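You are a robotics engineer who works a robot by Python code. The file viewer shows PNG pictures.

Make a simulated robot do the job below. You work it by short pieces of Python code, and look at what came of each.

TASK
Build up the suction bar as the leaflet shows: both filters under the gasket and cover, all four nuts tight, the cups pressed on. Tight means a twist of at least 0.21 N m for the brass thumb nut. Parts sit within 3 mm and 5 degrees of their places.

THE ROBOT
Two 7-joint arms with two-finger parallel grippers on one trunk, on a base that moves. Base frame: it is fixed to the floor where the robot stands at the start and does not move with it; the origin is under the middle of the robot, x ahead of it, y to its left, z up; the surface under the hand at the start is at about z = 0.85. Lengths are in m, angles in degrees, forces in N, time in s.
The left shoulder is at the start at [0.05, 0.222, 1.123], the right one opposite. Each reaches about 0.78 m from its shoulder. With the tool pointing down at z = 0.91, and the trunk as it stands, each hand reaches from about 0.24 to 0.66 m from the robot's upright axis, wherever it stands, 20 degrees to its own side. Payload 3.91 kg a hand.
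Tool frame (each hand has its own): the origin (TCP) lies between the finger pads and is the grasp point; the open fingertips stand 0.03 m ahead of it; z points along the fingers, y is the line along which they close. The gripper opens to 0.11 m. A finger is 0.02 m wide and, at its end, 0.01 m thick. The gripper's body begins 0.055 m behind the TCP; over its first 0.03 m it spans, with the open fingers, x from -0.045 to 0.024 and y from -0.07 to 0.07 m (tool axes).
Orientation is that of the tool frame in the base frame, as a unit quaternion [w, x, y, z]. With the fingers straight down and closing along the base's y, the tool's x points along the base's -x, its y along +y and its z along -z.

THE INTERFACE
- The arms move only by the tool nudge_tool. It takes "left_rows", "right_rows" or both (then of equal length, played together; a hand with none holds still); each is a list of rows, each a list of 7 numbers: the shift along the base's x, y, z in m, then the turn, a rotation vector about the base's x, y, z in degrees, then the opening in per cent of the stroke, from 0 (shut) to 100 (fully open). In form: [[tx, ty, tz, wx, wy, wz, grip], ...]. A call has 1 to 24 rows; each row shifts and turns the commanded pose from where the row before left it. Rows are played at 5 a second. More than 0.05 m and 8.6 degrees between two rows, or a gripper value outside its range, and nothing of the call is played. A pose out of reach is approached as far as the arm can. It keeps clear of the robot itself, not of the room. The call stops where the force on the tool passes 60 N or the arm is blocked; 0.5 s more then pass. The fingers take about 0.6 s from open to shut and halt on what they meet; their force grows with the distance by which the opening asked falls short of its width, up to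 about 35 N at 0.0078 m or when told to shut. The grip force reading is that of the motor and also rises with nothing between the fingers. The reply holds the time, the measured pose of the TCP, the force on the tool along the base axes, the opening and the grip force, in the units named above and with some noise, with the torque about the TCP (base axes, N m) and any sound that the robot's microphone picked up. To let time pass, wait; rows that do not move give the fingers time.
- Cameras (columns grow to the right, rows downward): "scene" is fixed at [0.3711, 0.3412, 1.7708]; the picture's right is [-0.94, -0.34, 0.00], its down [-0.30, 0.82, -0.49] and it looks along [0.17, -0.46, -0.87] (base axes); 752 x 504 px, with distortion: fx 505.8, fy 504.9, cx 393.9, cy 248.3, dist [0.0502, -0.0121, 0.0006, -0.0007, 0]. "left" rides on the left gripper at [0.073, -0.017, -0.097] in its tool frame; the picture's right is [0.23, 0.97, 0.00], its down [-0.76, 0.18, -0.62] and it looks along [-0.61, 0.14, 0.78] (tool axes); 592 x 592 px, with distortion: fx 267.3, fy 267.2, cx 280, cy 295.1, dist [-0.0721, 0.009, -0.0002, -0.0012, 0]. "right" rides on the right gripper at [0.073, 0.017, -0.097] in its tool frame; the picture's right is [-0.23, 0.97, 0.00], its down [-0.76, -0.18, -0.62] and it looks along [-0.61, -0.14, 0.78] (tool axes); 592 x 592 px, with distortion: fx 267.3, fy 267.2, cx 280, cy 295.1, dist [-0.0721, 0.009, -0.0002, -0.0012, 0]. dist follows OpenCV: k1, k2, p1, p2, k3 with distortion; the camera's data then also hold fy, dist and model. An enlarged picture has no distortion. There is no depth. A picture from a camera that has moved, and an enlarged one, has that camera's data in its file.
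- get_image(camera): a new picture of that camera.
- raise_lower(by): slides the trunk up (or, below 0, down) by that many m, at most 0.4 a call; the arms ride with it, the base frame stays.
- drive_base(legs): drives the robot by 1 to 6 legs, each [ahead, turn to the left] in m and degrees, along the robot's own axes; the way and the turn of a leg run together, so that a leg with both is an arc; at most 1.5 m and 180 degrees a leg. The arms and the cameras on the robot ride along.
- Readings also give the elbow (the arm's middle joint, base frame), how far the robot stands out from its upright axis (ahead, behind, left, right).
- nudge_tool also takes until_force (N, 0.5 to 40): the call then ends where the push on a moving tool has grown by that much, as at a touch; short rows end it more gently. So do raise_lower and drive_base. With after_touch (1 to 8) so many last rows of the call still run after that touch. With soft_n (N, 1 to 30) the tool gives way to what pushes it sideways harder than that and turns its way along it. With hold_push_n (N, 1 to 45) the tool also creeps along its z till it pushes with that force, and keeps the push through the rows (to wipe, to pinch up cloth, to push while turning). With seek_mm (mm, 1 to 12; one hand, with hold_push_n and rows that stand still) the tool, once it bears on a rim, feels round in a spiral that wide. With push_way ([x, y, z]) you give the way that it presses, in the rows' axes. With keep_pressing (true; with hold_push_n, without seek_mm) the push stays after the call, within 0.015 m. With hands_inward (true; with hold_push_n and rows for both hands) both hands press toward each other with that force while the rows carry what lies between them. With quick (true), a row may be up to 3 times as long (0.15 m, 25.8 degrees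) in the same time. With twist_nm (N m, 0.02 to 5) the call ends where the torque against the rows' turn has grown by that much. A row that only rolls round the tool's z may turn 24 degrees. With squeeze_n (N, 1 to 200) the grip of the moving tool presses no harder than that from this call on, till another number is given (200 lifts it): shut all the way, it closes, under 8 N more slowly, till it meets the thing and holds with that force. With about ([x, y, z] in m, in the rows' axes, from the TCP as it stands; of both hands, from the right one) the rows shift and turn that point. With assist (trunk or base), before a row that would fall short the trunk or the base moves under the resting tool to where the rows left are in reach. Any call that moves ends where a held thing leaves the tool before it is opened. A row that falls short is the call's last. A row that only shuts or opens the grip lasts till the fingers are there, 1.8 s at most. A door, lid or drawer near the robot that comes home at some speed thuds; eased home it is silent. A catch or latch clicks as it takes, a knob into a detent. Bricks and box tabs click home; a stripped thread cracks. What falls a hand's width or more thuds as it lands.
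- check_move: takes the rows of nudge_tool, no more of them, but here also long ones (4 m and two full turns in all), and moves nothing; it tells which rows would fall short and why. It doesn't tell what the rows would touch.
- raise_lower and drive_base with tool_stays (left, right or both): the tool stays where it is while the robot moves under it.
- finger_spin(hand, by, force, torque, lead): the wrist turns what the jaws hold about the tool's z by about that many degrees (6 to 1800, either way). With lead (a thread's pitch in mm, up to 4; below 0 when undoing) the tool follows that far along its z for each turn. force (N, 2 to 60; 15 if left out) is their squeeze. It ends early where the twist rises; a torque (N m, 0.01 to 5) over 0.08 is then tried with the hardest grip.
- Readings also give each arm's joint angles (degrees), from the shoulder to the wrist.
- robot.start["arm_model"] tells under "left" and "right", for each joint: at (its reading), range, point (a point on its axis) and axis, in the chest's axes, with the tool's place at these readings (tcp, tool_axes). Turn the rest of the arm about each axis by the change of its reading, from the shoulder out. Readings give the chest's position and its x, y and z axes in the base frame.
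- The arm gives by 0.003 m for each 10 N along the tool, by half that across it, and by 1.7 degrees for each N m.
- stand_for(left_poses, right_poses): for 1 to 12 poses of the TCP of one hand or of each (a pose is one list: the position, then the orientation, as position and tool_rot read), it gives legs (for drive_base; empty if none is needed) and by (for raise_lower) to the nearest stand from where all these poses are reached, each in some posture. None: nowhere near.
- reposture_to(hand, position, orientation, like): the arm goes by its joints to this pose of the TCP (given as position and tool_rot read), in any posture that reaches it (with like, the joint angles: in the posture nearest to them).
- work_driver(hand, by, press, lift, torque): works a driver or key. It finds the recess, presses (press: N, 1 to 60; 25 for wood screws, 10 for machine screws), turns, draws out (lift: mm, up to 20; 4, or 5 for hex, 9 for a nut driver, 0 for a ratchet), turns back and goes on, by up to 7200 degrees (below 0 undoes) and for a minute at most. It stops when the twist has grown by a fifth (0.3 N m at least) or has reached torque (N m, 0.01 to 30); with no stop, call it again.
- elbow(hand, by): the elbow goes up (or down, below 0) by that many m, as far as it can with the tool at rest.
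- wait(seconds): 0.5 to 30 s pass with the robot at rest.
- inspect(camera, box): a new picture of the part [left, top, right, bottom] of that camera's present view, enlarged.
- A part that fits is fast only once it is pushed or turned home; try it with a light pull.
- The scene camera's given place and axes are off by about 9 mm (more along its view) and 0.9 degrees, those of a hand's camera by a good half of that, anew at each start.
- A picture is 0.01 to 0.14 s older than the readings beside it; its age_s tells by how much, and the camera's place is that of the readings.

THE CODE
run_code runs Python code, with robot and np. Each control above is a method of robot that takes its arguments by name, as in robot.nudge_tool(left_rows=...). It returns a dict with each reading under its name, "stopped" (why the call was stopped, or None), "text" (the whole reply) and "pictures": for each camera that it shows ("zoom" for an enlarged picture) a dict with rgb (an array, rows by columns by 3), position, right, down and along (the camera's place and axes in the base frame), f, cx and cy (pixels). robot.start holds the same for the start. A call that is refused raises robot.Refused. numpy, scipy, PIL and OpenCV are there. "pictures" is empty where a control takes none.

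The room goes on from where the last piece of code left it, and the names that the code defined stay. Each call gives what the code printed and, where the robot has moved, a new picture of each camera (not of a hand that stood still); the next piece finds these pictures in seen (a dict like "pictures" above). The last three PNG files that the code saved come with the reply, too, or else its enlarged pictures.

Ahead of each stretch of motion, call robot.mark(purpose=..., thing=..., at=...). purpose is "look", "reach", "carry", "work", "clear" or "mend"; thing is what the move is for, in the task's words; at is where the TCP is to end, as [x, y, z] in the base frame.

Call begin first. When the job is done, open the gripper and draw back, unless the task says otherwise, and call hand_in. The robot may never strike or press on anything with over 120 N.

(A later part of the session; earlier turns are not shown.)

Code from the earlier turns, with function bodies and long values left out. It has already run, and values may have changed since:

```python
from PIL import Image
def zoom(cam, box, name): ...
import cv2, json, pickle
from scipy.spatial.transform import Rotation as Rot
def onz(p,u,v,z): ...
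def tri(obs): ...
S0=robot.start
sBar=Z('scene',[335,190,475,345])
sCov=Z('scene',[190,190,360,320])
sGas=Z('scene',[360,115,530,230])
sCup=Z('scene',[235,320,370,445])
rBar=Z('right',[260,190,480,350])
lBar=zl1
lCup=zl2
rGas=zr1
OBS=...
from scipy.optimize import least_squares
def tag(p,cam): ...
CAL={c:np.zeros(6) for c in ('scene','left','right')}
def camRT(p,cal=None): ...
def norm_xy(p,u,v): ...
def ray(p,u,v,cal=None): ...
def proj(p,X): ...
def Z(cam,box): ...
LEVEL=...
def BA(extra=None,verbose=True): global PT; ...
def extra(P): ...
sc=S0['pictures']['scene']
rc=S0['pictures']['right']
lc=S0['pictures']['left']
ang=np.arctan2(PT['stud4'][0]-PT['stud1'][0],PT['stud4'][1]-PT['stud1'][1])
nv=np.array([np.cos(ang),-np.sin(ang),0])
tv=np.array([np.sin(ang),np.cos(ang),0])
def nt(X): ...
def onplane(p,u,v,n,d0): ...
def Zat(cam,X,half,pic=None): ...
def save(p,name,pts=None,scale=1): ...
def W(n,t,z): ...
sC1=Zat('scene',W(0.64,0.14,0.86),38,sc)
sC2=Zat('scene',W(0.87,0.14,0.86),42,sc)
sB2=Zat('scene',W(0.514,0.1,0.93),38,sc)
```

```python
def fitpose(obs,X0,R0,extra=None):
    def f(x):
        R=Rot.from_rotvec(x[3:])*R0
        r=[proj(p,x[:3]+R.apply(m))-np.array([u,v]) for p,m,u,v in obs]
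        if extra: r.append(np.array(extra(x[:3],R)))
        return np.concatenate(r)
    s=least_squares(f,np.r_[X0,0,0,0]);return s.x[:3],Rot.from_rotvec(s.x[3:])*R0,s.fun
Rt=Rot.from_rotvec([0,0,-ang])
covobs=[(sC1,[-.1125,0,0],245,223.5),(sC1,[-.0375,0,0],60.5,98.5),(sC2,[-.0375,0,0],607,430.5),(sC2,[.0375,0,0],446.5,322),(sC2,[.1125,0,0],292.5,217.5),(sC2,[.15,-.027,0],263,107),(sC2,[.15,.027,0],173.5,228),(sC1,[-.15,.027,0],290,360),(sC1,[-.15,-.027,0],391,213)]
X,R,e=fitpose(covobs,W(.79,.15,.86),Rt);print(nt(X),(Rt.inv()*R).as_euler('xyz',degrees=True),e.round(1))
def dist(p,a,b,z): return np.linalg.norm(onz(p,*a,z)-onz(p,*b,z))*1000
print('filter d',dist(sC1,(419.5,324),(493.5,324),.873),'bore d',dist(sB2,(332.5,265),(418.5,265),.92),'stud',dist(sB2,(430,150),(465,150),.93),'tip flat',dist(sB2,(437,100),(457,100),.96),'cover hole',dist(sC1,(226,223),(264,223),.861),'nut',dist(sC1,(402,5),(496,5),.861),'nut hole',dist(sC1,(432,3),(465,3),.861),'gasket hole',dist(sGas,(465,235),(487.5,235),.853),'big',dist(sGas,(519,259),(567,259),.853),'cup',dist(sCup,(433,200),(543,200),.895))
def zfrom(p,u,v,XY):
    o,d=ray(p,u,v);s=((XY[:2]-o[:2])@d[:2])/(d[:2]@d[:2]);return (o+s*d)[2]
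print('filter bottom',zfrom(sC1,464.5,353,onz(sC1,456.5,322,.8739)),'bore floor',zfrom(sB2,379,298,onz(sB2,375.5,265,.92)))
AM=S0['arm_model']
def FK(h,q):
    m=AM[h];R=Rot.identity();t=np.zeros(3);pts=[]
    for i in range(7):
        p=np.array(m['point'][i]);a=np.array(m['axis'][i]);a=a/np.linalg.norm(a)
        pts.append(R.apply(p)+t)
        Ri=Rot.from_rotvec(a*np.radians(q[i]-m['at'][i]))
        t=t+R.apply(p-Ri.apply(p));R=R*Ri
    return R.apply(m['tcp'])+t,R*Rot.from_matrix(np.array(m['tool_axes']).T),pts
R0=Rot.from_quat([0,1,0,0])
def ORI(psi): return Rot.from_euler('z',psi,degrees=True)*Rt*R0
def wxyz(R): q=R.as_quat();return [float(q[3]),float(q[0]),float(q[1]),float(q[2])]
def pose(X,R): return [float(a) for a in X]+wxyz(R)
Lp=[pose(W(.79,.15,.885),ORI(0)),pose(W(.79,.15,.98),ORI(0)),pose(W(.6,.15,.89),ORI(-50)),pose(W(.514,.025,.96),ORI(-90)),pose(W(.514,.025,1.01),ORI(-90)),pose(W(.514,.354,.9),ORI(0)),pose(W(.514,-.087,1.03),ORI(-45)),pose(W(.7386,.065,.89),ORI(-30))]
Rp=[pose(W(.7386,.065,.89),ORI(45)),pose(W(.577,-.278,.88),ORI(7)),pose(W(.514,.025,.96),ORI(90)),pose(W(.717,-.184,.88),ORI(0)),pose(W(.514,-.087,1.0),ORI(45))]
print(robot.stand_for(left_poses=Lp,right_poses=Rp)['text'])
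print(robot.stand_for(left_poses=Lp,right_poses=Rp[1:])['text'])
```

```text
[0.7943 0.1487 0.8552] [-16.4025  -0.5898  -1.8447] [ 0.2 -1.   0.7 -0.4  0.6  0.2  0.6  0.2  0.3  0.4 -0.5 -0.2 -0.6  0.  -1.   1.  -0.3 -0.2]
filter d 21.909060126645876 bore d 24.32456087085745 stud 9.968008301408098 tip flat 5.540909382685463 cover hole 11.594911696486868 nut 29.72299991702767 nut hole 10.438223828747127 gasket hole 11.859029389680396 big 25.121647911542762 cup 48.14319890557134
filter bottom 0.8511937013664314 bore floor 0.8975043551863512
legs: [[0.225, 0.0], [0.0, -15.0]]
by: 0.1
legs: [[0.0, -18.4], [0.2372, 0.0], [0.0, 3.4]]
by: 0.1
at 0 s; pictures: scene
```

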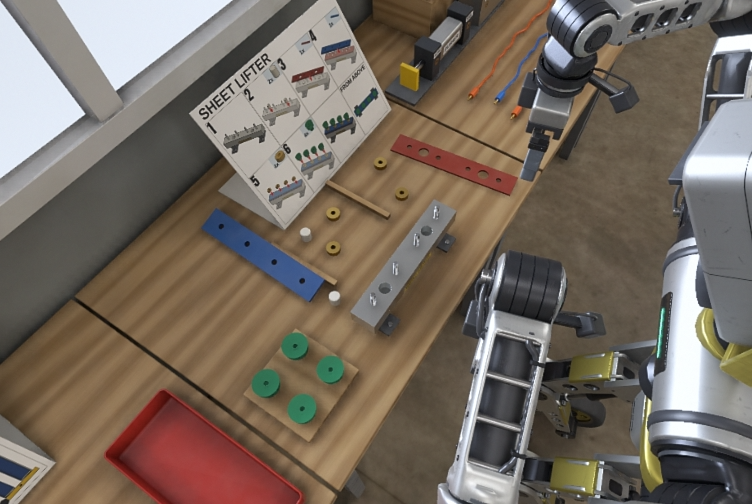

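```python
def IKbest(h,X,R,chest,Rc,q0=None):
    Xc=Rc.inv().apply(X-chest);Rr=Rc.inv()*R
    rg=np.array(AM[h]['range']);mid=rg.mean(1);half=(rg[:,1]-rg[:,0])/2
    def f(q):
        x,r,pts=FK(h,q)
        marg=half-np.abs(q-mid)
        return np.r_[(x-Xc)*3000,(r*Rr.inv()).as_rotvec()*500,np.exp(-marg/12)*2]
    s=least_squares(f,np.array(AM[h]['at'] if q0 is None else q0),max_nfev=60)
    x,r,pts=FK(h,s.x)
    return s.x,np.linalg.norm(x-Xc)*1000,(half-np.abs(s.x-mid)).min(),Rc.apply(pts[3])+chest
def topose(p): return np.array(p[:3]),Rot.from_quat([p[4],p[5],p[6],p[3]])
for cz in (1.123,1.2):
    ch=W(0.215,0.026,cz);print('chest',cz)
    for h,PP in (('left',Lp),('right',Rp)):
        for p in PP:
            q,e,m,el=IKbest(h,*topose(p),ch,Rt);print(h,nt(np.array(p[:3])),q.round(0),round(e,1),round(m),nt(el).round(2))
```

```text
chest 1.123
left [0.79  0.15  0.885] [  92.   16. -105.   56.  100.  -79.   39.] 0.0 36 [0.56 0.31 1.13]
left [0.79 0.15 0.98] [ 105.   15. -111.   56.  111.  -85.   37.] 0.0 30 [0.55 0.31 1.19]
left [0.6  0.15 0.89] [  97.   38. -107.  114.   90.  -77.   25.] 0.0 30 [0.51 0.42 1.15]
left [0.514 0.025 0.96 ] [ 111.   14. -103.  118.  105.  -74.    9.] 0.0 26 [0.54 0.3  1.22]
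left [0.514 0.025 1.01 ] [ 120.   15. -101.  116.  115.  -75.    5.] 0.0 28 [0.52 0.31 1.26]
left [0.514 0.354 0.9  ] [ 90.  87. -98. 133.  85. -84.  46.] 0.0 11 [0.3  0.54 1.12]
left [ 0.514 -0.087  1.03 ] [116.  -6. -94.  94. 115. -82.  52.] 0.0 17 [0.53 0.2  1.25]
left [0.7386 0.065  0.89  ] [  93.   11. -104.   67.   98.  -79.   25.] 0.0 34 [0.56 0.29 1.13]
right [0.7386 0.065  0.89  ] [-90. 181.  80.  56.  96. -81.  12.] 3.1 -34 [ 0.56 -0.17  1.12]
right [ 0.577 -0.278  0.88 ] [-45. 124.  22. 120.  99. -55.  40.] 0.0 21 [ 0.4  -0.44  1.23]
right [0.514 0.025 0.96 ] [-73. 165.  80. 118. 102. -78.  10.] 0.1 -18 [ 0.54 -0.26  1.21]
right [ 0.717 -0.184  0.88 ] [-68. 149.  44.  86. 115. -59.  41.] 0.0 -2 [ 0.51 -0.34  1.21]
right [ 0.514 -0.087  1.   ] [-54. 142.  69. 131. 113. -74.  40.] 0.0 5 [ 0.47 -0.36  1.26]
chest 1.2
left [0.79  0.15  0.885] [  81.   14. -100.   49.   91.  -75.   36.] 0.0 37 [0.55 0.3  1.15]
left [0.79 0.15 0.98] [  94.   16. -106.   56.  102.  -80.   39.] 0.0 35 [0.56 0.31 1.22]
left [0.6  0.15 0.89] [  82.   37. -104.  110.   77.  -75.   25.] 0.0 34 [0.51 0.41 1.16]
left [0.514 0.025 0.96 ] [  96.   14. -105.  118.   89.  -75.   13.] 0.0 26 [0.56 0.3  1.22]
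left [0.514 0.025 1.01 ] [ 106.   14. -104.  118.   99.  -74.   11.] 0.0 26 [0.55 0.3  1.27]
left [0.514 0.354 0.9  ] [ 33.  82. -55. 128.  71. -77.  46.] 0.0 16 [0.31 0.54 1.16]
left [ 0.514 -0.087  1.03 ] [100.  -6. -95.  97. 100. -83.  57.] 0.0 17 [0.55 0.2  1.25]
left [0.7386 0.065  0.89  ] [  81.   10. -100.   62.   88.  -76.   24.] 0.0 33 [0.56 0.28 1.15]
right [0.7386 0.065  0.89  ] [-96. 184.  72.  52.  96. -71.  10.] 4.8 -37 [ 0.56 -0.16  1.16]
right [ 0.577 -0.278  0.88 ] [-58. 134.  17. 115.  94. -38.  45.] 0.0 8 [ 0.45 -0.41  1.3 ]
right [0.514 0.025 0.96 ] [-80. 167.  71. 118.  91. -70.  13.] 0.2 -20 [ 0.56 -0.24  1.25]
right [ 0.717 -0.184  0.88 ] [-75. 155.  37.  81. 117. -48.  39.] 0.0 -9 [ 0.53 -0.31  1.25]
right [ 0.514 -0.087  1.   ] [-61. 146.  58. 133.  99. -64.  45.] 0.0 1 [ 0.5  -0.35  1.31]
at 0 s; pictures: none, as the robot has not moved
```

```python
def L(X): return [round(float(a),4) for a in X]
robot.mark(purpose='reach',thing='filter',at=L(W(.53,.138,1.158)))
r=robot.drive_base(legs=[[0.21,-13.8]])
print(r['text'])
```

```text
t: 1.9
left_position: [0.5492, 0.0063, 1.1568]
left_tool_rot: [-0.001, 0.122, 0.993, 0.0]
left_contact_force: [0.2, 0.0, 0.1]
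left_ft_torque: [-0.01, 0.02, -0.01]
left_grip_width: 0.1104
left_gripper_force: 0.1
left_joint angles: [111.7, 33.9, -68.7, 110.0, 120.7, -113.1, 86.0]
left_elbow: [0.5736, 0.2686, 1.2246]
right_position: [0.4867, -0.3199, 1.2042]
right_tool_rot: [0.001, 0.122, 0.993, -0.001]
right_contact_force: [0.4, 0.3, 0.3]
right_ft_torque: [0.03, -0.01, 0.02]
right_grip_width: 0.1101
right_gripper_force: 0.1
right_joint angles: [-16.8, 138.6, 49.3, 102.5, 140.4, -97.4, 44.8]
right_elbow: [0.2343, -0.4535, 1.3424]
trunk travel left (down, up): [-0.365, 0.118]
robot x, y, heading: [0.208, -0.025, -13.9]
stands out: [0.389, 0.293, 0.439, 0.482]
chest position: [0.2088, -0.026, 1.1227]
chest axes: [[0.9705, -0.2413, -0.0003], [0.2413, 0.9705, 0.0001], [0.0003, -0.0001, 1.0]]
at 2 s; pictures: scene, right, left
```

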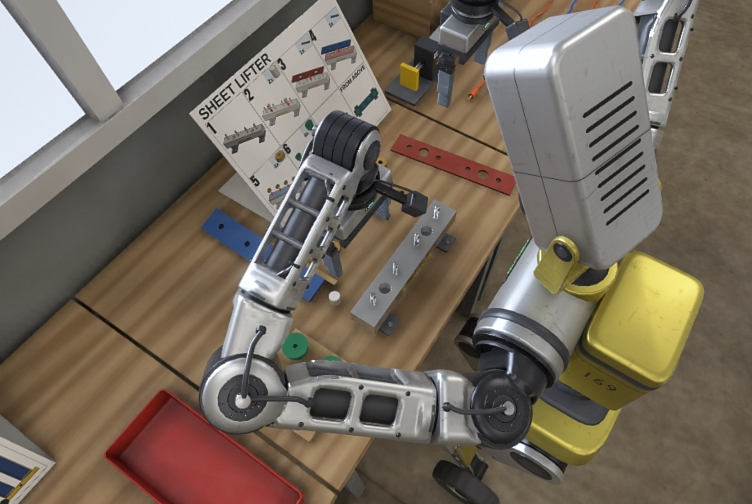

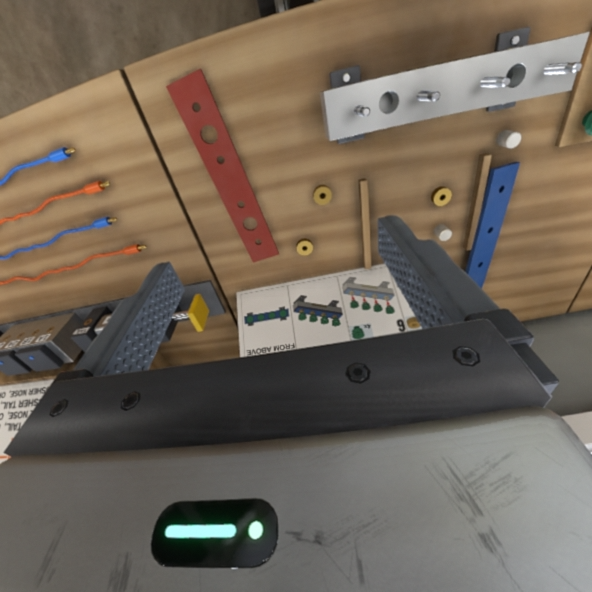

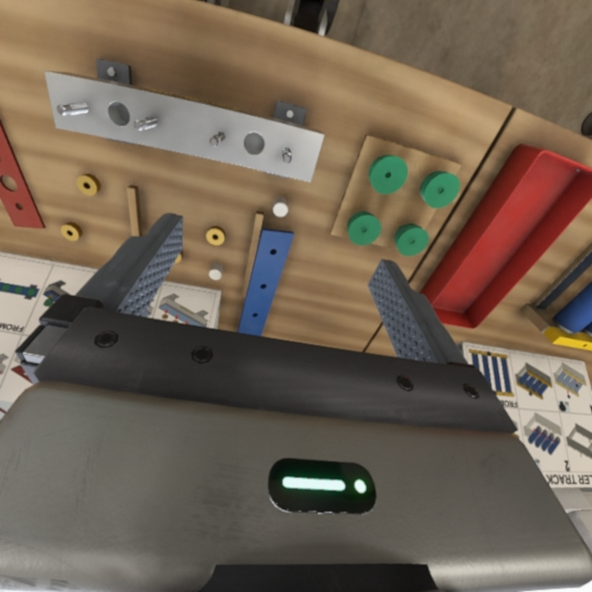

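```python
from scipy.ndimage import map_coordinates, gaussian_filter, gaussian_filter1d
def rectify(p,X,half,N=160,ax=None):
    e1,e2=ax if ax is not None else (-tv,-nv)
    s=np.linspace(-half,half,N);a,b=np.meshgrid(s,s)
    uv=proj(p,X+a.reshape(-1,1)*e1+b.reshape(-1,1)*e2).reshape(N,N,2).astype(np.float32)
    return cv2.remap(p['rgb'],uv[...,0],uv[...,1],cv2.INTER_CUBIC)
def circ(p,X,r,search=0.005,ax=None,N=200,fixr=False):
    e1,e2=ax if ax is not None else (-tv,-nv)
    half=r*1.25+search;im=rectify(p,X,half,N,ax);px=2*half/(N-1);rp=r/px
    R,o=camRT(p);gsd=np.linalg.norm(X-o)/p['f']/px
    sg=max(0.8,0.5*gsd)
    f=im.astype(float)
    gx=np.stack([gaussian_filter(f[...,c],sg,order=(0,1)) for c in range(3)],-1);gy=np.stack([gaussian_filter(f[...,c],sg,order=(1,0)) for c in range(3)],-1)
    th=np.linspace(0,2*np.pi,72,endpoint=False);c0=(N-1)/2
    acc=np.zeros((N,N));G=[]
    for t in th:
        g=np.linalg.norm(gx*np.cos(t)+gy*np.sin(t),axis=-1);G.append(g)
        gt=np.linalg.norm(-gx*np.sin(t)+gy*np.cos(t),axis=-1)
        h=gaussian_filter(np.sqrt(np.maximum(g-gt,0)),1.0)
        acc+=cv2.warpAffine(h,np.array([[1,0,-rp*np.cos(t)],[0,1,-rp*np.sin(t)]]),(N,N))
    yy,xx=np.mgrid[:N,:N];acc[np.hypot(xx-c0,yy-c0)>search/px]=0
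    cy,cx=np.unravel_index(acc.argmax(),acc.shape);c=np.array([cx,cy,rp],float)
    for w in (max(3,1.5*gsd),max(2,1.0*gsd)):
        P=[]
        for t,g in zip(th,G):
            rr=c[2]+np.linspace(-w,w,41);v=map_coordinates(g,[c[1]+rr*np.sin(t),c[0]+rr*np.cos(t)],order=1);v=gaussian_filter1d(v,2);i=v.argmax()
            if 0<i<40: P.append([c[0]+rr[i]*np.cos(t),c[1]+rr[i]*np.sin(t)])
        P=np.array(P)
        if len(P)<10: break
        s=least_squares(lambda c:np.r_[np.hypot(*(P-c[:2]).T)-c[2],(c[2]-rp)*np.ones(100 if fixr else 1)],c,loss='cauchy',f_scale=0.5);c=s.x
    ninl=int((np.abs(np.hypot(*(P-c[:2]).T)-c[2])<max(0.8,0.5*gsd)).sum()) if len(P) else 0
    Xn=X+(c[0]-c0)*px*e1+(c[1]-c0)*px*e2
    vis=im.copy()
    for t in th[::4]: cv2.circle(vis,(int((c[0]+c[2]*np.cos(t))*8),int((c[1]+c[2]*np.sin(t))*8)),8,(255,0,255),-1,cv2.LINE_AA,3)
    return dict(X=Xn,r=c[2]*px,n=ninl,vis=vis,obs=(p,*proj(p,Xn)))
def montage(items,name,cols=6):
    ims=[]
    for k,v in items:
        v=v.copy();cv2.putText(v,k,(2,14),0,0.5,(255,255,0),1,cv2.LINE_AA);ims.append(v)
    cols=min(cols,len(ims))
    while len(ims)%cols: ims.append(np.zeros_like(ims[0]))
    Image.fromarray(np.vstack([np.hstack(ims[i:i+cols]) for i in range(0,len(ims),cols)])).save(name)
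def rad(k):
    for pre,r in (('bore',.0122),('stud',.0029),('nut',.0053),('fil',.0095),('gb',.0125),('g',.006),('cup',.024),('bolt',.0032)):
        if k.startswith(pre): return r
def cur(cam): return Z(cam,[0,0,592,592] if cam!='scene' else [0,0,752,504])
def fullpic(cam):
    p=dict(S0['pictures'][cam]);z=cur(cam)
    for k in ('position','right','down','along'): p[k]=z[k]
    p.pop('rgb');return p
def Zround(cam,X,rr,fp):
    R,o=camRT(fp);Xc=(X-o)@R
    if Xc[2]<0.02: return None
    u,v=proj(fp,X);Wd,H=(752,504) if cam=='scene' else (592,592)
    if not(3<u<Wd-3 and 3<v<H-3) or np.hypot(*Xc[:2])/Xc[2]>1.9: return None
    half=max(42,fp['f']*rr/Xc[2])
    return Z(cam,[max(0,u-half),max(0,v-half),min(Wd,u+half),min(H,v+half)])
def measure(cam,keys,name,search=0.005):
    fp=fullpic(cam);out={};its=[]
    for k in keys:
        p=Zround(cam,PT[k],rad(k)*1.3+search,fp)
        if p is None: continue
        m=circ(p,PT[k],rad(k),search);out[k]=m;its.append((k+' %d'%m['n'],m['vis']))
        print(cam,k,'d(n,t)',(nt(m['X']-PT[k])[:2]*1000).round(2),'r',round(m['r']*1000,2),m['n'])
    montage(its,name);return out
ALL=['stud1','stud2','stud3','stud4','bore1','bore2','nutA','nutB','nutC','nutD','filA','filB','g1','gb1','g2','g3','gb2','g4','cup1','cup2','cup3','cup4','bolt1','bolt2']
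mS=measure('scene',[k for k in ALL if k not in('nutA','nutB','nutC','nutD','filA','cup1','cup2','cup4')],'z1.png',0.003)
mL=measure('left',[k for k in ALL if k[0]!='g' and k!='nutC']+['g4'],'z2.png',0.007)
mR=measure('right',[k for k in ALL if k[0]!='c' and k!='nutC'],'z3.png',0.007)
```

```text
scene stud1 d(n,t) [ 0.37 -0.57] r 3.04 62
scene stud2 d(n,t) [ 0.28 -0.42] r 3.03 67
scene stud3 d(n,t) [ 0.3 -0.4] r 3.08 67
scene stud4 d(n,t) [ 0.19 -0.2 ] r 3.08 67
scene bore1 d(n,t) [-0.05  0.39] r 11.99 51
scene bore2 d(n,t) [0.3  0.38] r 11.98 57
scene filB d(n,t) [ 1.04 -0.24] r 9.7 26
scene g1 d(n,t) [ 0.21 -0.09] r 5.97 72
scene gb1 d(n,t) [ 0.47 -0.18] r 12.68 71
scene g2 d(n,t) [ 0.24 -0.34] r 5.96 70
scene g3 d(n,t) [ 0.07 -0.04] r 5.97 71
scene gb2 d(n,t) [ 0.23 -0.21] r 12.68 72
scene g4 d(n,t) [ 0.02 -0.21] r 5.98 71
scene cup3 d(n,t) [ 1.71 -0.6 ] r 24.01 59
scene bolt1 d(n,t) [-1.19  1.58] r 3.24 34
scene bolt2 d(n,t) [-1.49 -0.15] r 3.22 37
left stud1 d(n,t) [0.44 0.23] r 3.07 60
left stud2 d(n,t) [0.45 0.42] r 3.08 71
left stud3 d(n,t) [0.5  0.83] r 3.09 72
left stud4 d(n,t) [0.54 1.4 ] r 3.1 69
left bore1 d(n,t) [0.49 1.3 ] r 11.9 68
left bore2 d(n,t) [1.01 1.63] r 11.96 72
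left nutA d(n,t) [0.71 0.9 ] r 5.23 72
left nutB d(n,t) [0.7  0.75] r 5.21 72
left nutD d(n,t) [1.26 1.03] r 5.23 72
left filA d(n,t) [2.96 0.56] r 9.64 49
left filB d(n,t) [1.41 1.54] r 9.48 72
left cup1 d(n,t) [1.54 3.35] r 24.26 67
left cup2 d(n,t) [1.4  4.69] r 24.28 70
left cup3 d(n,t) [2.95 3.5 ] r 24.29 69
left cup4 d(n,t) [2.81 4.69] r 24.28 69
left bolt1 d(n,t) [1.31 0.99] r 3.23 32
left bolt2 d(n,t) [1.77 1.68] r 3.22 31
left g4 d(n,t) [0.4  0.42] r 5.96 72
right stud1 d(n,t) [-0.86 -0.8 ] r 3.09 70
right stud2 d(n,t) [-0.94 -0.66] r 3.09 70
right stud3 d(n,t) [-1.02 -0.45] r 3.08 71
right stud4 d(n,t) [-1.19 -0.27] r 3.09 63
right bore1 d(n,t) [-0.88 -0.62] r 11.98 60
right bore2 d(n,t) [-0.69 -0.6 ] r 11.88 60
right nutA d(n,t) [-0.86 -0.87] r 5.23 72
right nutB d(n,t) [-0.91 -0.66] r 5.22 72
right nutD d(n,t) [-0.86 -0.86] r 5.21 72
right filA d(n,t) [ 0.21 -0.5 ] r 9.51 59
right filB d(n,t) [-0.71 -0.12] r 9.54 60
right g1 d(n,t) [-0.59 -0.7 ] r 5.97 72
right gb1 d(n,t) [-0.49 -0.79] r 12.69 72
right g2 d(n,t) [-0.72 -0.98] r 5.97 72
right g3 d(n,t) [-0.94 -0.76] r 5.96 71
right gb2 d(n,t) [-0.69 -0.94] r 12.68 70
right g4 d(n,t) [-0.99 -1.03] r 5.96 72
right bolt1 d(n,t) [ 0.1  -0.77] r 3.2 33
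right bolt2 d(n,t) [ 0.22 -0.2 ] r 3.14 34
at 2 s; pictures: z1.png, z2.png, z3.png
```

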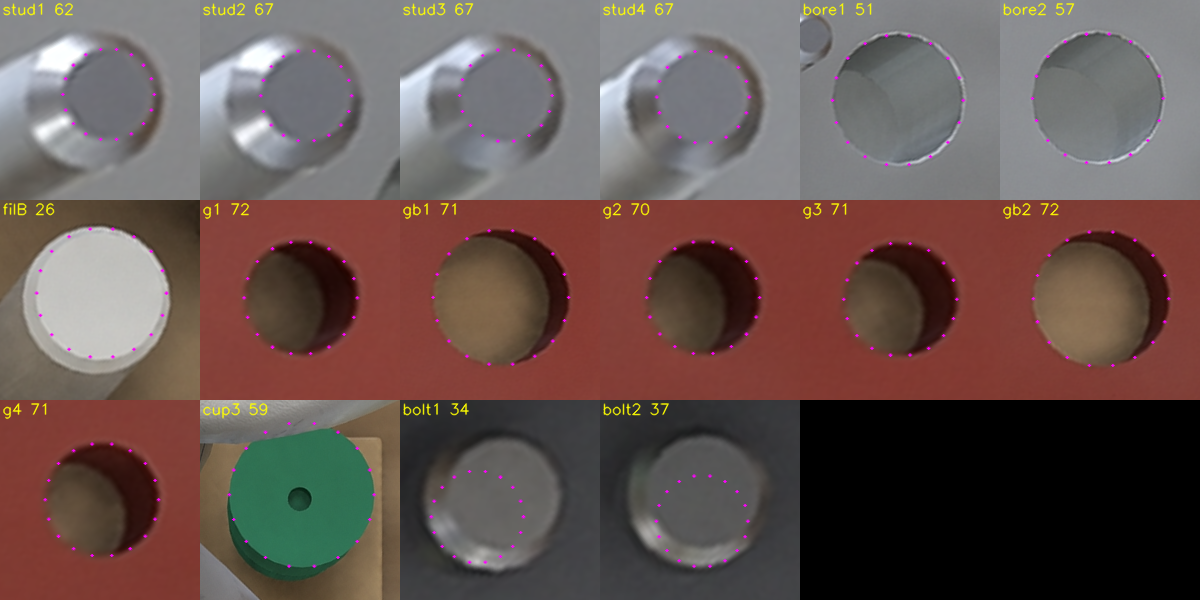

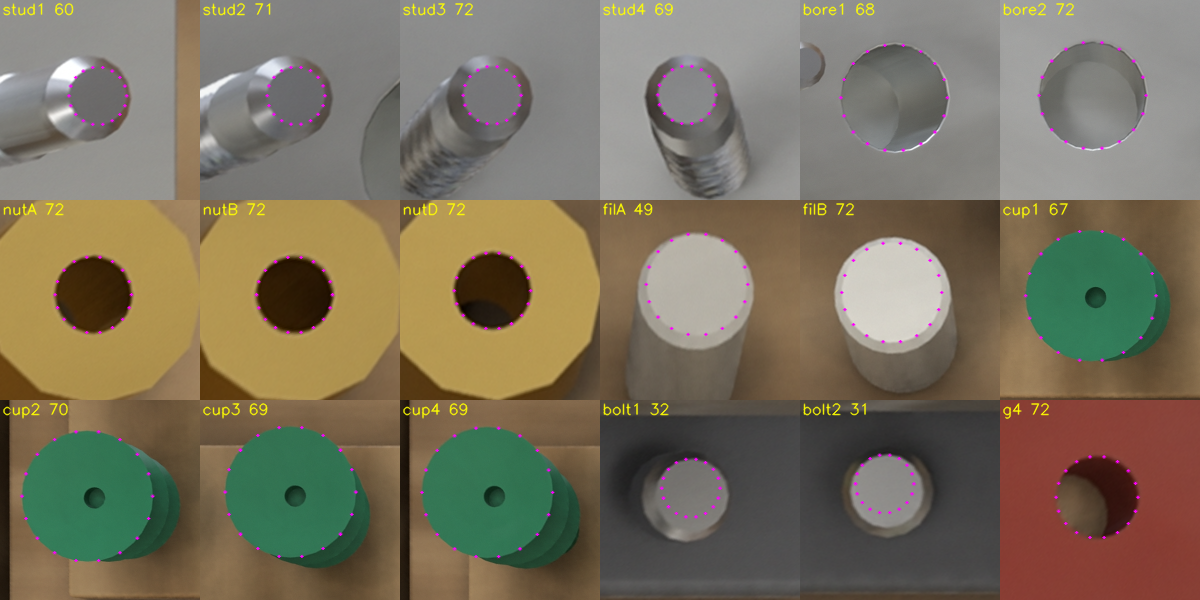

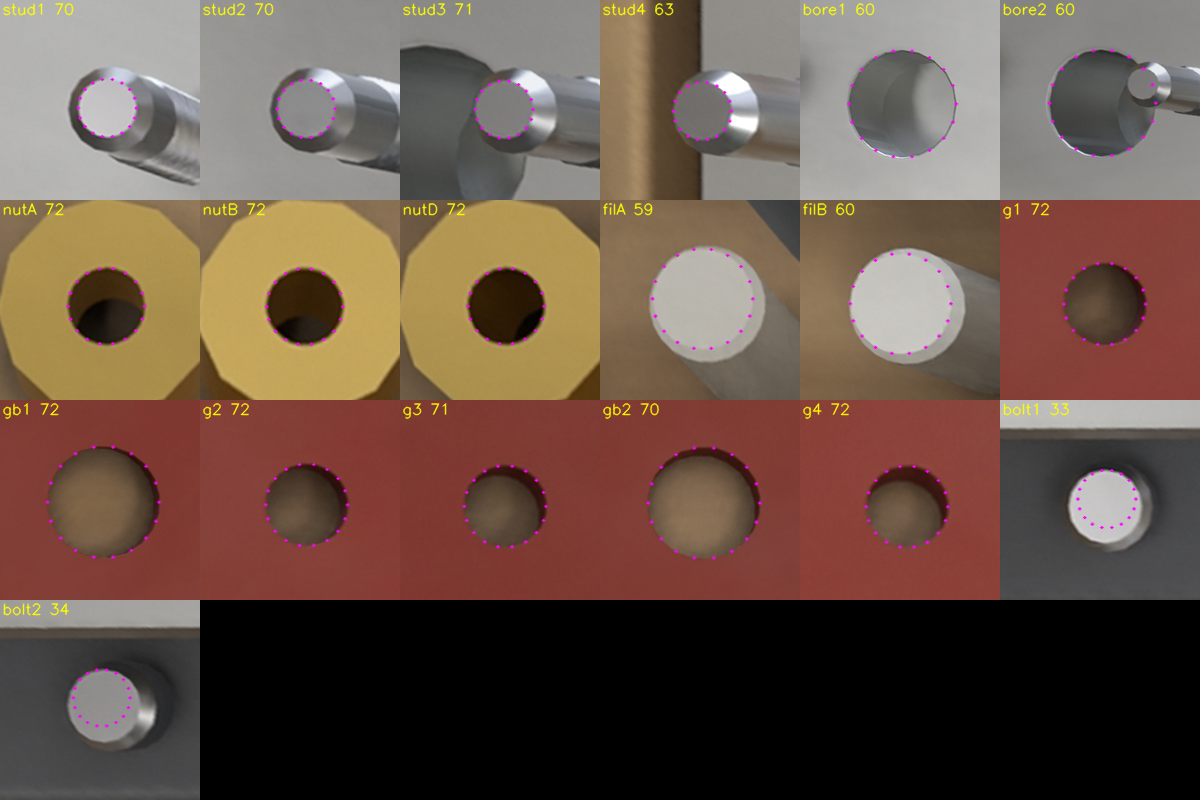

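```python
def rad(k):
    for pre,r in (('bore',.012),('stud',.0031),('nut',.00523),('fil',.0095),('gb',.0127),('g',.006),('cup',.0243),('bolt',.004),('cov',.0058)):
        if k.startswith(pre): return r
for k in ['bolt1','bolt2','gc1','gc2','gc3','gc4','cNR','cFR','cNL','cFL']: OBS.pop(k,None)
for k in list(OBS):
    new=[]
    for p,u,v in OBS[k]:
        if k.startswith('fil'): new.append((p,u,v));continue
        m=circ(p,onz(p,u,v,PT[k][2]),rad(k),0.0012,fixr=True)
        if m['n']>=45: new.append(m['obs'])
        else: print('drop',k,p['cam'],m['n'])
    OBS[k]=new
OBS['filB']=[o for o in OBS['filB'] if o[0]['cam']=='scene'];OBS['filB']=[(sC1,456.5,321.5)]
def addobs(M,nmin=50,skip=()):
    for k,m in M.items():
        if k in OBS and m['n']>=nmin and k not in skip: OBS[k].append(m['obs'])
addobs(mS);addobs(mL,45);addobs(mR)
def extra(P): return [(P['g1'][2]-0.854)/0.02]
BA(extra)
fL1=Z('left',[110,200,210,300]);fL2=Z('left',[350,245,450,345]);fR1=Z('right',[105,245,205,345]);fR2=Z('right',[360,200,460,300])
Image.fromarray(np.hstack([fL1['rgb'],fL2['rgb']])).save('z1.png');Image.fromarray(np.hstack([fR1['rgb'],fR2['rgb']])).save('z2.png')
for i in range(3):
    z=cur('left');print(z['position'],z['right'],z['down'],z['along'])
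print(robot.inspect(camera='left',box=[0,0,100,100])['text'])
```

```text
drop stud1 scene 39
drop stud2 scene 41
drop stud3 scene 43
drop bore1 scene 43
drop bore1 right 44
drop bore1 left 35
drop nutC right 42
drop cup1 scene 40
drop cup2 scene 38
drop cup3 scene 37
drop cup3 left 30
drop cup4 scene 36
scene [  0.9233   0.6195 -10.8532] [ 0.013  -0.0466  0.6641] sd [3.2 2.9 4.1] [0.12 0.14 0.16]
left [-3.1447 -0.0169 -2.3077] [-0.359  -0.1083 -0.1989] sd [2.5 2.1 3.2] [0.11 0.13 0.13]
right [ 2.9852 -0.3066  3.8624] [ 0.2659  0.0636 -0.1433] sd [2.  1.9 2.9] [0.11 0.12 0.14]
stud1 [ 0.4792 -0.2075  0.9609] sd [2.2 2.1 3.2] [0.4 0.1 0.2 0.2 0.2]
stud2 [ 0.4968 -0.135   0.9609] sd [2.3 2.3 3.2] [0.6 0.3 0.2 0.1 0.1]
stud3 [ 0.5145 -0.0624  0.9609] sd [2.5 2.5 3.2] [0.2 0.2 0.2]
stud4 [0.5321 0.0102 0.9608] sd [2.6 2.7 3.2] [0.3 0.9 0.3 0.3 0.1]
bore1 [ 0.4882 -0.1713  0.9204] sd [2.3 2.2 3.2] [0.6 0.3 0.1]
bore2 [ 0.5235 -0.0262  0.9204] sd [2.6 2.6 3.2] [0.4 0.4 0.3 0.1]
nutA [ 0.5786 -0.2846  0.8616] sd [2.4 2.1 3.4] [0.4 0.2 0.4 0.2 0.5]
nutB [ 0.6534 -0.3496  0.8616] sd [2.5 2.2 3.4] [0.2 0.3 0.5 0.2 0.1]
nutC [ 0.7021 -0.1844  0.8616] sd [2.9 2.6 3.4] [0.]
nutD [ 0.6683 -0.1046  0.8616] sd [2.8 2.6 3.4] [0.5 0.8 0.4 0.1]
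filA [ 0.734  -0.1132  0.8755] sd [3.  2.7 3.3] [1.6 1.1 0.7 0.4]
filB [0.6192 0.0022 0.8755] sd [2.8 2.8 3.3] [0.2 0.2 0.3]
g1 [ 0.3841 -0.3939  0.8544] sd [1.9 1.8 3.5] [0.  0.3 0.2 0.2]
gb1 [ 0.4211 -0.3984  0.8544] sd [1.9 1.8 3.5] [0.1 0.2 0.1 0.1]
g2 [ 0.4582 -0.403   0.8544] sd [2.  1.8 3.5] [0.1 0.1 0.1 0. ]
g3 [ 0.5323 -0.4121  0.8544] sd [2.2 1.9 3.5] [0.3 0.1 0.1 0.2]
gb2 [ 0.5695 -0.4167  0.8544] sd [2.3 2.  3.5] [0.2 0.2 0.1 0. ]
g4 [ 0.6065 -0.4212  0.8544] sd [2.4 2.  3.5] [0.2 0.4 0.1 0.2 0.2]
cup1 [0.5646 0.1432 0.8986] sd [2.9 3.1 3.3] [0.8 0.2]
cup2 [0.5834 0.2208 0.8986] sd [3.1 3.4 3.3] [1.1 0.3]
cup3 [0.6423 0.1245 0.8986] sd [3.1 3.1 3.3] [0.4 0.2]
cup4 [0.661  0.202  0.8986] sd [3.3 3.4 3.3] [0.]
[0.4732 0.0076 1.255 ] [0.0157 0.9999 0.0016] [ 0.7814 -0.0133  0.6239] [ 0.6239 -0.0086 -0.7815]
[0.4732 0.0076 1.255 ] [0.0157 0.9999 0.0016] [ 0.7814 -0.0133  0.6239] [ 0.6239 -0.0086 -0.7815]
[0.4732 0.0076 1.255 ] [0.0157 0.9999 0.0016] [ 0.7814 -0.0133  0.6239] [ 0.6239 -0.0086 -0.7815]
4.52 times; it has an f, cx and cy of its own
at 2 s; pictures: z1.png, z2.png
```

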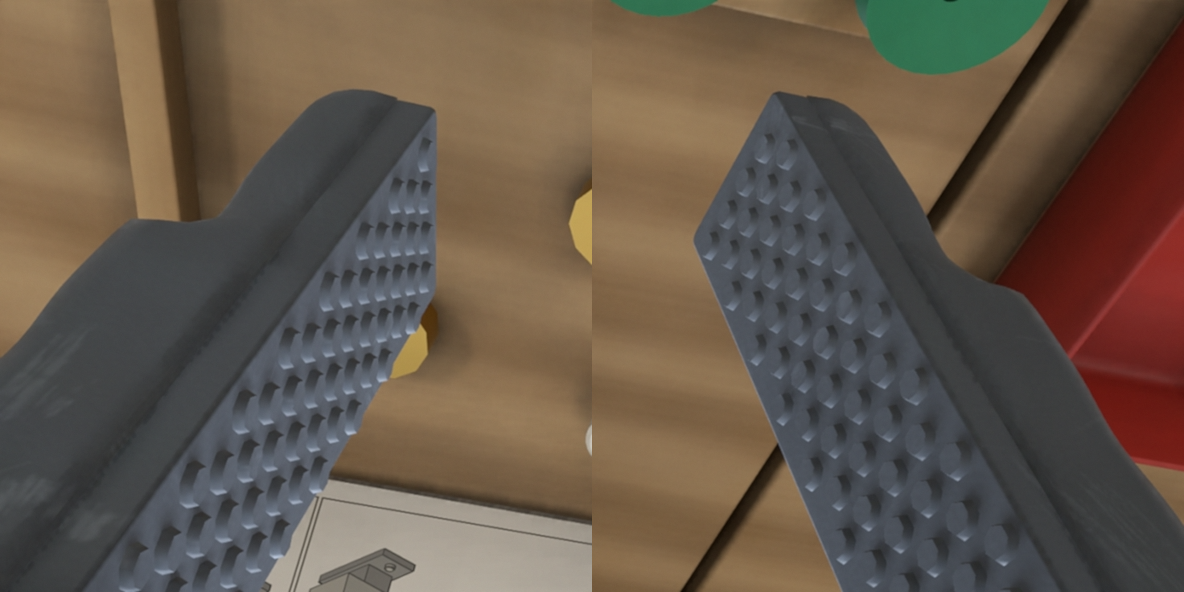

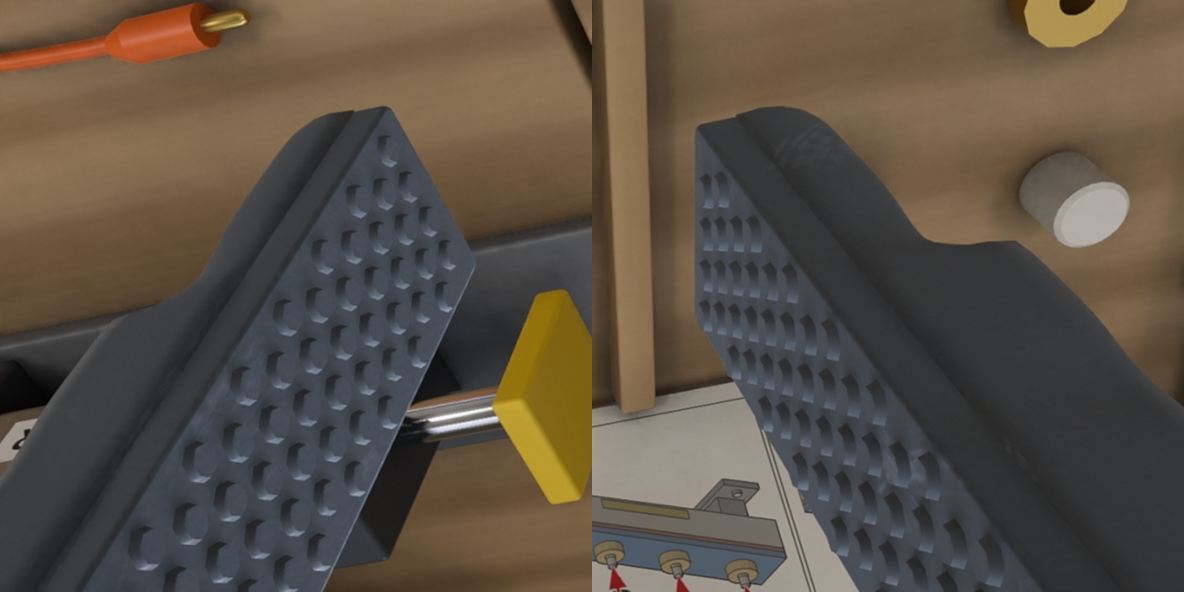

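```python
def toolcam(p):
    q=dict(p);s=-1 if p['cam']=='left' else 1
    q['position']=np.array([0.073,0.017*s,-0.097])
    q['right'],q['down'],q['along']=MOUNT[p['cam']].T
    return q
MOUNT={}
for h,s in (('left',-1),('right',1)):
    al=np.array([-0.608,-0.1416*s,0.7815]);al/=np.linalg.norm(al);ri=np.array([-0.1416*s,0.608,0]);ri/=np.linalg.norm(ri);MOUNT[h]=np.array([ri,np.cross(al,ri),al]).T
print(MOUNT['left'].T)
FING=[(fL1,437,109,1,-1),(fL1,436,294,-1,-1),(fL2,183,91,1,1),(fL2,101,240,-1,1),(fR1,390,106,1,-1),(fR1,476,263,-1,-1),(fR2,104,127,1,1),(fR2,104,313,-1,1)]
for p,u,v,sx,sy in FING: print(p['cam'],sx,sy,onz(toolcam(p),u,v,0.03)*1000)
print(seen['left']['position'],seen['left']['along'])
for i in range(5):
    g=robot.get_image(camera='left');print(g['pictures']['left']['position'],g['pictures']['left']['along'],cur('left')['position'],[k for k in g])
print(g['text'])
```

```text
[[ 0.2268  0.9739  0.    ]
 [-0.761   0.1772 -0.6241]
 [-0.6079  0.1416  0.7813]]
left 1 -1 [ 11.0254 -56.4367  30.    ]
left -1 -1 [ -8.1066 -56.4652  30.    ]
left 1 1 [10.9911 52.7865 30.    ]
left -1 1 [-8.0021 52.8257 30.    ]
right 1 -1 [ 10.6877 -55.6756  30.    ]
right -1 -1 [ -8.505  -55.9634  30.    ]
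right 1 1 [10.5385 54.607  30.    ]
right -1 1 [-8.2666 54.624  30.    ]
[0.4732 0.0076 1.255 ] [ 0.6239 -0.0086 -0.7815]
[0.4732 0.0076 1.255 ] [ 0.6239 -0.0086 -0.7815] [0.4732 0.0076 1.255 ] ['stopped', 'text', 'taken', 'pictures']
[0.4732 0.0076 1.255 ] [ 0.6239 -0.0086 -0.7815] [0.4732 0.0076 1.255 ] ['stopped', 'text', 'taken', 'pictures']
[0.4732 0.0076 1.255 ] [ 0.6239 -0.0086 -0.7815] [0.4732 0.0076 1.255 ] ['stopped', 'text', 'taken', 'pictures']
[0.4732 0.0076 1.255 ] [ 0.6239 -0.0086 -0.7815] [0.4732 0.0076 1.255 ] ['stopped', 'text', 'taken', 'pictures']
[0.4732 0.0076 1.255 ] [ 0.6239 -0.0086 -0.7815] [0.4732 0.0076 1.255 ] ['stopped', 'text', 'taken', 'pictures']
taken
at 2 s; pictures: 102_zoom.png, 104_zoom.png, 106_zoom.png
```

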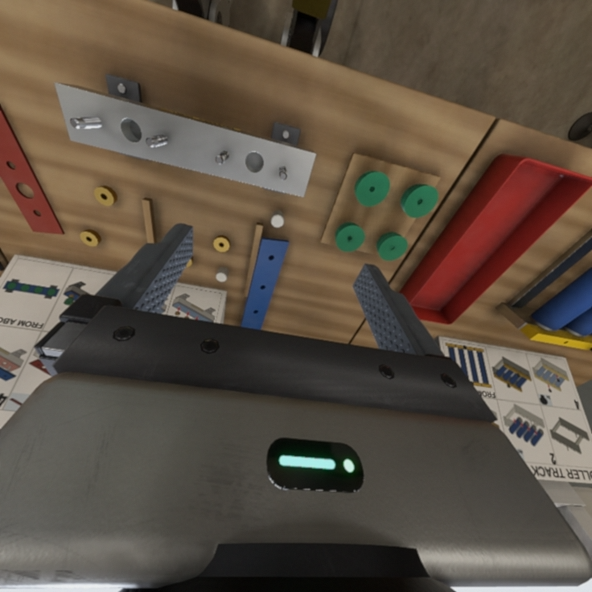

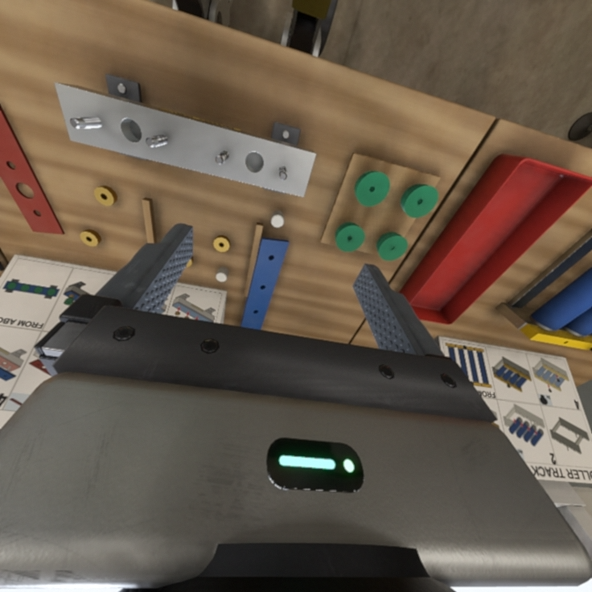

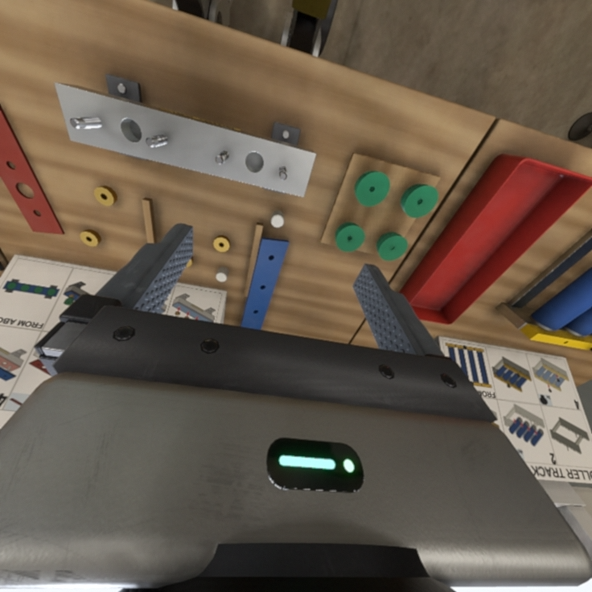

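```python
from scipy.sparse import lil_matrix
def BA(extra=None,verbose=True):
    global PT
    names=[k for k in OBS if len(OBS[k])]
    X0=[PT[k] for k in names]
    cams=['scene','left','right'];pre=[]
    for i,k in enumerate(names):
        for p,u,v in OBS[k]:
            R=np.array([p['right'],p['down'],p['along']],float).T;U,_,Vt=np.linalg.svd(R)
            pre.append((i,cams.index(p['cam']),U@Vt,np.array(p['position'],float),norm_xy(p,u,v),p['f']*(0.5 if k[:3]=='fil' else 1)))
    I=np.array([a[0] for a in pre]);C=np.array([a[1] for a in pre]);RR=np.array([a[2] for a in pre]);OO=np.array([a[3] for a in pre]);XY=np.array([a[4] for a in pre]);F=np.array([a[5] for a in pre])
    vpos=[];V=[]
    for a in pre:
        for j,(c,o) in enumerate(vpos):
            if c==a[1] and np.linalg.norm(o-a[3])<0.00005: V.append(j);break
        else: vpos.append((a[1],a[3]));V.append(len(vpos)-1)
    V=np.array(V);nw=len(vpos);o0=19+6*nw
    FX=[(cams.index(p['cam']),toolcam(p),norm_xy(p,u,v),sx,sy,p['f']) for p,u,v,sx,sy in FING]
    def f(x,ret=False):
        cal=x[:18].reshape(3,6);vw=x[19:o0].reshape(nw,6);X=x[o0:].reshape(-1,3)
        cc=cal[C]+vw[V]
        Xc=np.einsum('nij,ni->nj',RR,X[I]-OO)-cc[:,:3]
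        Xc=Rot.from_rotvec(-cc[:,3:]).apply(Xc)
        e=(Xc[:,:2]/Xc[:,2:]-XY)*F[:,None]
        ef=[]
        for c,q,xy,sx,sy,ff in FX:
            Y=MOUNT[cams[c]].T@(np.array([sx*.0096,sy*(.055+x[18]),.0298])-q['position'])-cal[c,:3];Y=Rot.from_rotvec(-cal[c,3:]).apply(Y);ef.append((Y[:2]/Y[2]-xy)*ff)
        if ret: return e,np.array(ef)
        r=[e.ravel()/0.4,np.ravel(ef)/1.5,[x[18]/0.0004]]
        r.append(cal[0]/np.array([.006,.006,.010,.010,.010,.010]))
        for j in (1,2): r.append(cal[j]/np.array([.003,.003,.005,.006,.006,.006]))
        r.append((vw/np.array([.0004]*3+[.001]*3)).ravel())
        P=dict(zip(names,X))
        for g,l in LEVEL.items():
            zz=np.array([P[k][2] for k in l if k in P])
            if len(zz)>1: r.append((zz-zz.mean())/0.0001)
        if extra: r.append(np.array(extra(P)))
        return np.concatenate(r)
    x0=np.concatenate([CAL[c] for c in cams]+[np.zeros(1+6*nw)]+X0)
    s=least_squares(f,x0,loss='soft_l1',f_scale=2.0,x_scale=0.001,max_nfev=25)
    for j,c in enumerate(cams): CAL[c]=s.x[6*j:6*j+6]
    PT.update(dict(zip(names,s.x[o0:].reshape(-1,3))))
    e,ef=f(s.x,True)
    sd=np.sqrt(np.diag(np.linalg.pinv(s.jac.T@s.jac)))
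    if verbose:
        print('fingers',ef.round(1).tolist(),s.x[18]*1000)
        for j,c in enumerate(cams): print(c,CAL[c][:3]*1000,np.degrees(CAL[c][3:]),'sd',np.round(sd[6*j:6*j+3]*1000,1),np.round(np.degrees(sd[6*j+3:6*j+6]),2))
        for i,k in enumerate(names): print(k,nt(PT[k]),'sd',np.round(sd[o0+3*i:o0+3*i+3]*1000,1),np.round(np.linalg.norm(e[I==i],axis=1),1))
BA(extra)
LAST=r
def rd(h,r=None):
    r=r or LAST;q=r[h+'_tool_rot'];return np.array(r[h+'_position'],float),Rot.from_quat([q[1],q[2],q[3],q[0]])
CMD={}
for h in ('left','right'):
    X,R=rd(h);CMD[h]=dict(X=X,R=Rot.from_euler('z',-13.95,degrees=True)*R0,g=100.)
def plan(h,wps,v=0.045,w=8.0,nmin=2,n=None,start=None):
    """wps: list of (X,R,g). smooth path through blended corners with eased ends"""
    c=start or CMD[h];Xs=[c['X']]+[a[0] for a in wps];Rs=[c['R']]+[a[1] for a in wps];Gs=[c['g']]+[a[2] for a in wps]
    d=[max(np.linalg.norm(Xs[i+1]-Xs[i])/v,np.degrees((Rs[i+1]*Rs[i].inv()).magnitude())/w,1e-3) for i in range(len(wps))]
    S=np.r_[0,np.cumsum(d)];T=S[-1]
    def prof(n): k=np.arange(n);return np.minimum(1,np.minimum(k+0.7,n-k-0.4)/2.2)
    if n is None:
        n=nmin
        while prof(n).sum()<T: n+=1
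    s=np.cumsum(prof(n));s=s/s[-1]*T
    out=[]
    for a in s:
        i=min(np.searchsorted(S,a,side='right')-1,len(d)-1);u=min(1,(a-S[i])/d[i])
        out.append((Xs[i]+(Xs[i+1]-Xs[i])*u,Rot.from_rotvec((Rs[i+1]*Rs[i].inv()).as_rotvec()*u)*Rs[i],Gs[i]+(Gs[i+1]-Gs[i])*u))
    return out
def torows(h,path):
    X,R=CMD[h]['X'],CMD[h]['R'];rows=[]
    for x,r_,g in path:
        rows.append([float(a) for a in np.r_[x-X,np.degrees((r_*R.inv()).as_rotvec()),np.clip(g,0,100)]]);X,R=x,r_
    return rows
def show(r,hs):
    print('t',r['t'],'stopped:',r['stopped'])
    for h in hs:
        X,R=rd(h,r);print(' ',h,'nt',nt(X),'err',(nt(X-CMD[h]['X'])*1000).round(1),'rot',(Rt.inv()*R*R0.inv()).as_euler('zxy',degrees=True).round(1),'F',nt(np.array(r[h+'_contact_force'])).round(1),'T',nt(np.array(r[h+'_ft_torque'])).round(2),'w',r[h+'_grip_width'],r[h+'_gripper_force'],'q',r[h+'_joint angles'])
    known=('t:','left_','right_','trunk travel','robot x','stands out','chest ')
    for l in r['text'].split('\n'):
        if not l.startswith(known) or 'mean' in l: print('  >',l)
def go(left=None,right=None,**kw):
    global LAST
    P={h:p for h,p in (('left',left),('right',right)) if p}
    n=max(len(p) for p in P.values())
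    P={h:p+[p[-1]]*(n-len(p)) for h,p in P.items()}
    r=robot.nudge_tool(**{h+'_rows':torows(h,p) for h,p in P.items()},**kw);LAST=r
    for h,p in P.items():
        CMD[h]=dict(X=p[-1][0].copy(),R=p[-1][1],g=p[-1][2])
    show(r,P)
    if r['stopped'] or any(k in kw for k in('until_force','hold_push_n','soft_n','twist_nm')):
        for h in P:
            X,R=rd(h,r)
            if np.linalg.norm(X-CMD[h]['X'])>0.0012: CMD[h]['X']=X
            if np.degrees((R*CMD[h]['R'].inv()).magnitude())>0.8: CMD[h]['R']=R
    return r
def chk(h,path): print(robot.check_move(**{h+'_rows':torows(h,path)})['text'])
def up(X,z): return np.array([X[0],X[1],z])
def G(mm): return mm/1.1
pL=plan('left',[(up(PT['filB'],0.955),ORI(-50),G(36))]);print(len(pL));chk('left',pL)
pR=plan('right',[(up(PT['filA'],0.955),ORI(50),G(36))]);print(len(pR));chk('right',pR)
Image.new('RGB',(8,8)).save('z1.png')
```

```text
fingers [[-0.4, 0.7], [-0.1, -0.5], [0.5, 0.1], [0.3, -0.1], [-0.8, -0.1], [1.5, -0.8], [-0.2, -1.2], [-0.5, 2.3]] 0.30178025710124695
scene [ -0.808    0.1349 -12.7689] [-0.0389 -0.0193  0.6057] sd [1.2 1.  1.3] [0.08 0.09 0.08]
left [-1.9333  1.9265 -3.0024] [-0.3118 -0.0468 -0.1566] sd [0.2 0.3 0.7] [0.08 0.06 0.05]
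right [3.7424 0.7384 3.964 ] [ 0.3194  0.0937 -0.1711] sd [0.2 0.3 0.7] [0.08 0.06 0.05]
stud1 [ 0.5156 -0.0866  0.9613] sd [0.6 0.3 0.9] [0.1 0.1 0.  0.1 0.1]
stud2 [ 0.5154 -0.0118  0.9613] sd [0.6 0.3 0.9] [0.2 0.1 0.3 0.2 0.1]
stud3 [0.5152 0.063  0.9613] sd [0.6 0.3 0.9] [0.2 0.2 0.2]
stud4 [0.5151 0.1379 0.9613] sd [0.7 0.3 0.9] [0.3 0.3 0.2 0.2 0.2]
bore1 [ 0.5156 -0.0492  0.9208] sd [0.6 0.3 1. ] [0.7 0.2 0. ]
bore2 [0.5153 0.1004 0.9208] sd [0.7 0.3 1. ] [0.4 0.5 0.3 0.1]
nutA [ 0.6305 -0.1377  0.8616] sd [0.8 0.5 1.1] [0.3 0.1 0.1 0.2 0.3]
nutB [ 0.7187 -0.1831  0.8617] sd [0.9 0.6 1.1] [0.2 0.2 0.1 0.1 0.1]
nutC [ 0.7267 -0.0108  0.8617] sd [1.  0.5 1.1] [0.]
nutD [0.6748 0.0588 0.8617] sd [0.9 0.4 1.1] [0.3 0.4 0.3 0.1]
filA [0.7407 0.0661 0.8757] sd [1.  0.4 1.1] [0.9 0.8 0.4 0.2]
filB [0.6016 0.151  0.8757] sd [0.8 0.4 1.1] [0.1 0.  0.1]
g1 [ 0.4675 -0.2905  0.8545] sd [0.6 0.6 1.2] [0.1 0.2 0.2 0.2]
gb1 [ 0.5046 -0.286   0.8545] sd [0.7 0.6 1.2] [0.1 0.1 0.1 0.1]
g2 [ 0.5417 -0.2816  0.8545] sd [0.7 0.6 1.2] [0.1 0.1 0.  0. ]
g3 [ 0.6159 -0.2727  0.8545] sd [0.8 0.7 1.2] [0.2 0.  0.  0.1]
gb2 [ 0.6531 -0.2683  0.8545] sd [0.8 0.7 1.2] [0.2 0.1 0.2 0.1]
g4 [ 0.6902 -0.2639  0.8545] sd [0.9 0.7 1.2] [0.2 0.3 0.2 0.1 0.1]
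cup1 [0.5148 0.2751 0.8992] sd [0.8 0.5 1.1] [0.1 0. ]
cup2 [0.5146 0.3551 0.8992] sd [0.8 0.7 1.1] [0.3 0.1]
cup3 [0.5947 0.2754 0.8992] sd [0.9 0.5 1.1] [0.2 0.1]
cup4 [0.5945 0.3553 0.8992] sd [0.9 0.7 1.1] [0.]
9
every row is in reach
11
right hand would fall short: row 5, 6, 7, 8, 9, 10, 11 (row 5: joint 1, 2 at its end (1 is at the shoulder); short by 0.03 m and 4.0 degrees; another posture of the arm reaches the last pose; with assist the robot looks for a place from which the rows are in reach)
at 2 s; pictures: scene, z1.png
```

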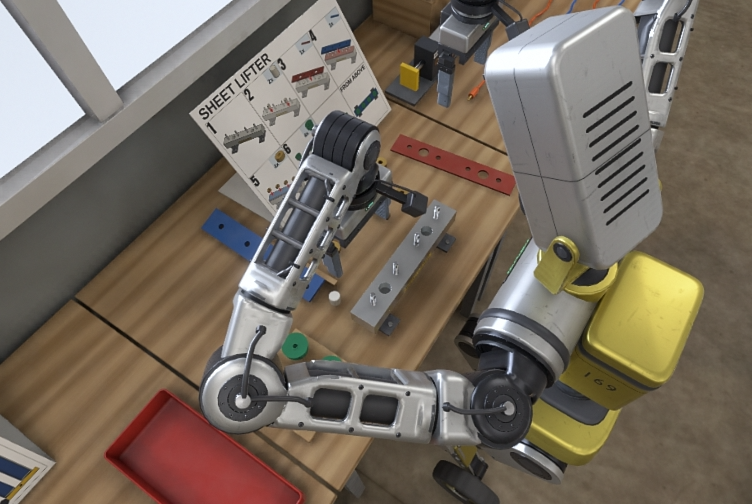

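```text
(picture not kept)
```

```python
robot.mark(purpose='reach',thing='filter',at=L(up(PT['filB'],0.8945)))
go(left=pL)
mL=measure('left',['stud1','stud2','stud3','stud4','bore2','filB','filA','nutD','nutC','nutA','cup1','cup3'],'z1.png',0.003)
```

```text
t 4.1 stopped: None
  left nt [0.6015 0.1514 0.9557] err [-0.1  0.4  0.7] rot [-50.2  -0.    0.3] F [ 1.  -0.6  0. ] T [-0.02  0.   -0.02] w 0.0361 0.1 q [91.7, 40.0, -87.3, 113.1, 92.9, -93.0, 23.3]
  > left joints allow a turn about the tool's z of: [190.0, -150.0]
left stud3 d(n,t) [-0.57 -0.74] r 3.11 71
left stud4 d(n,t) [-0.76  0.07] r 3.11 72
left bore2 d(n,t) [-0.68 -0.31] r 11.97 67
left filB d(n,t) [-0.32  0.56] r 9.48 70
left filA d(n,t) [2.09 0.59] r 9.5 28
left nutD d(n,t) [0.17 0.17] r 5.26 71
left nutC d(n,t) [1.12 1.01] r 5.22 29
left nutA d(n,t) [-2.53 -1.35] r 5.27 36
left cup3 d(n,t) [-0.9   0.83] r 24.0 70
at 4 s; pictures: scene, left, z1.png
```

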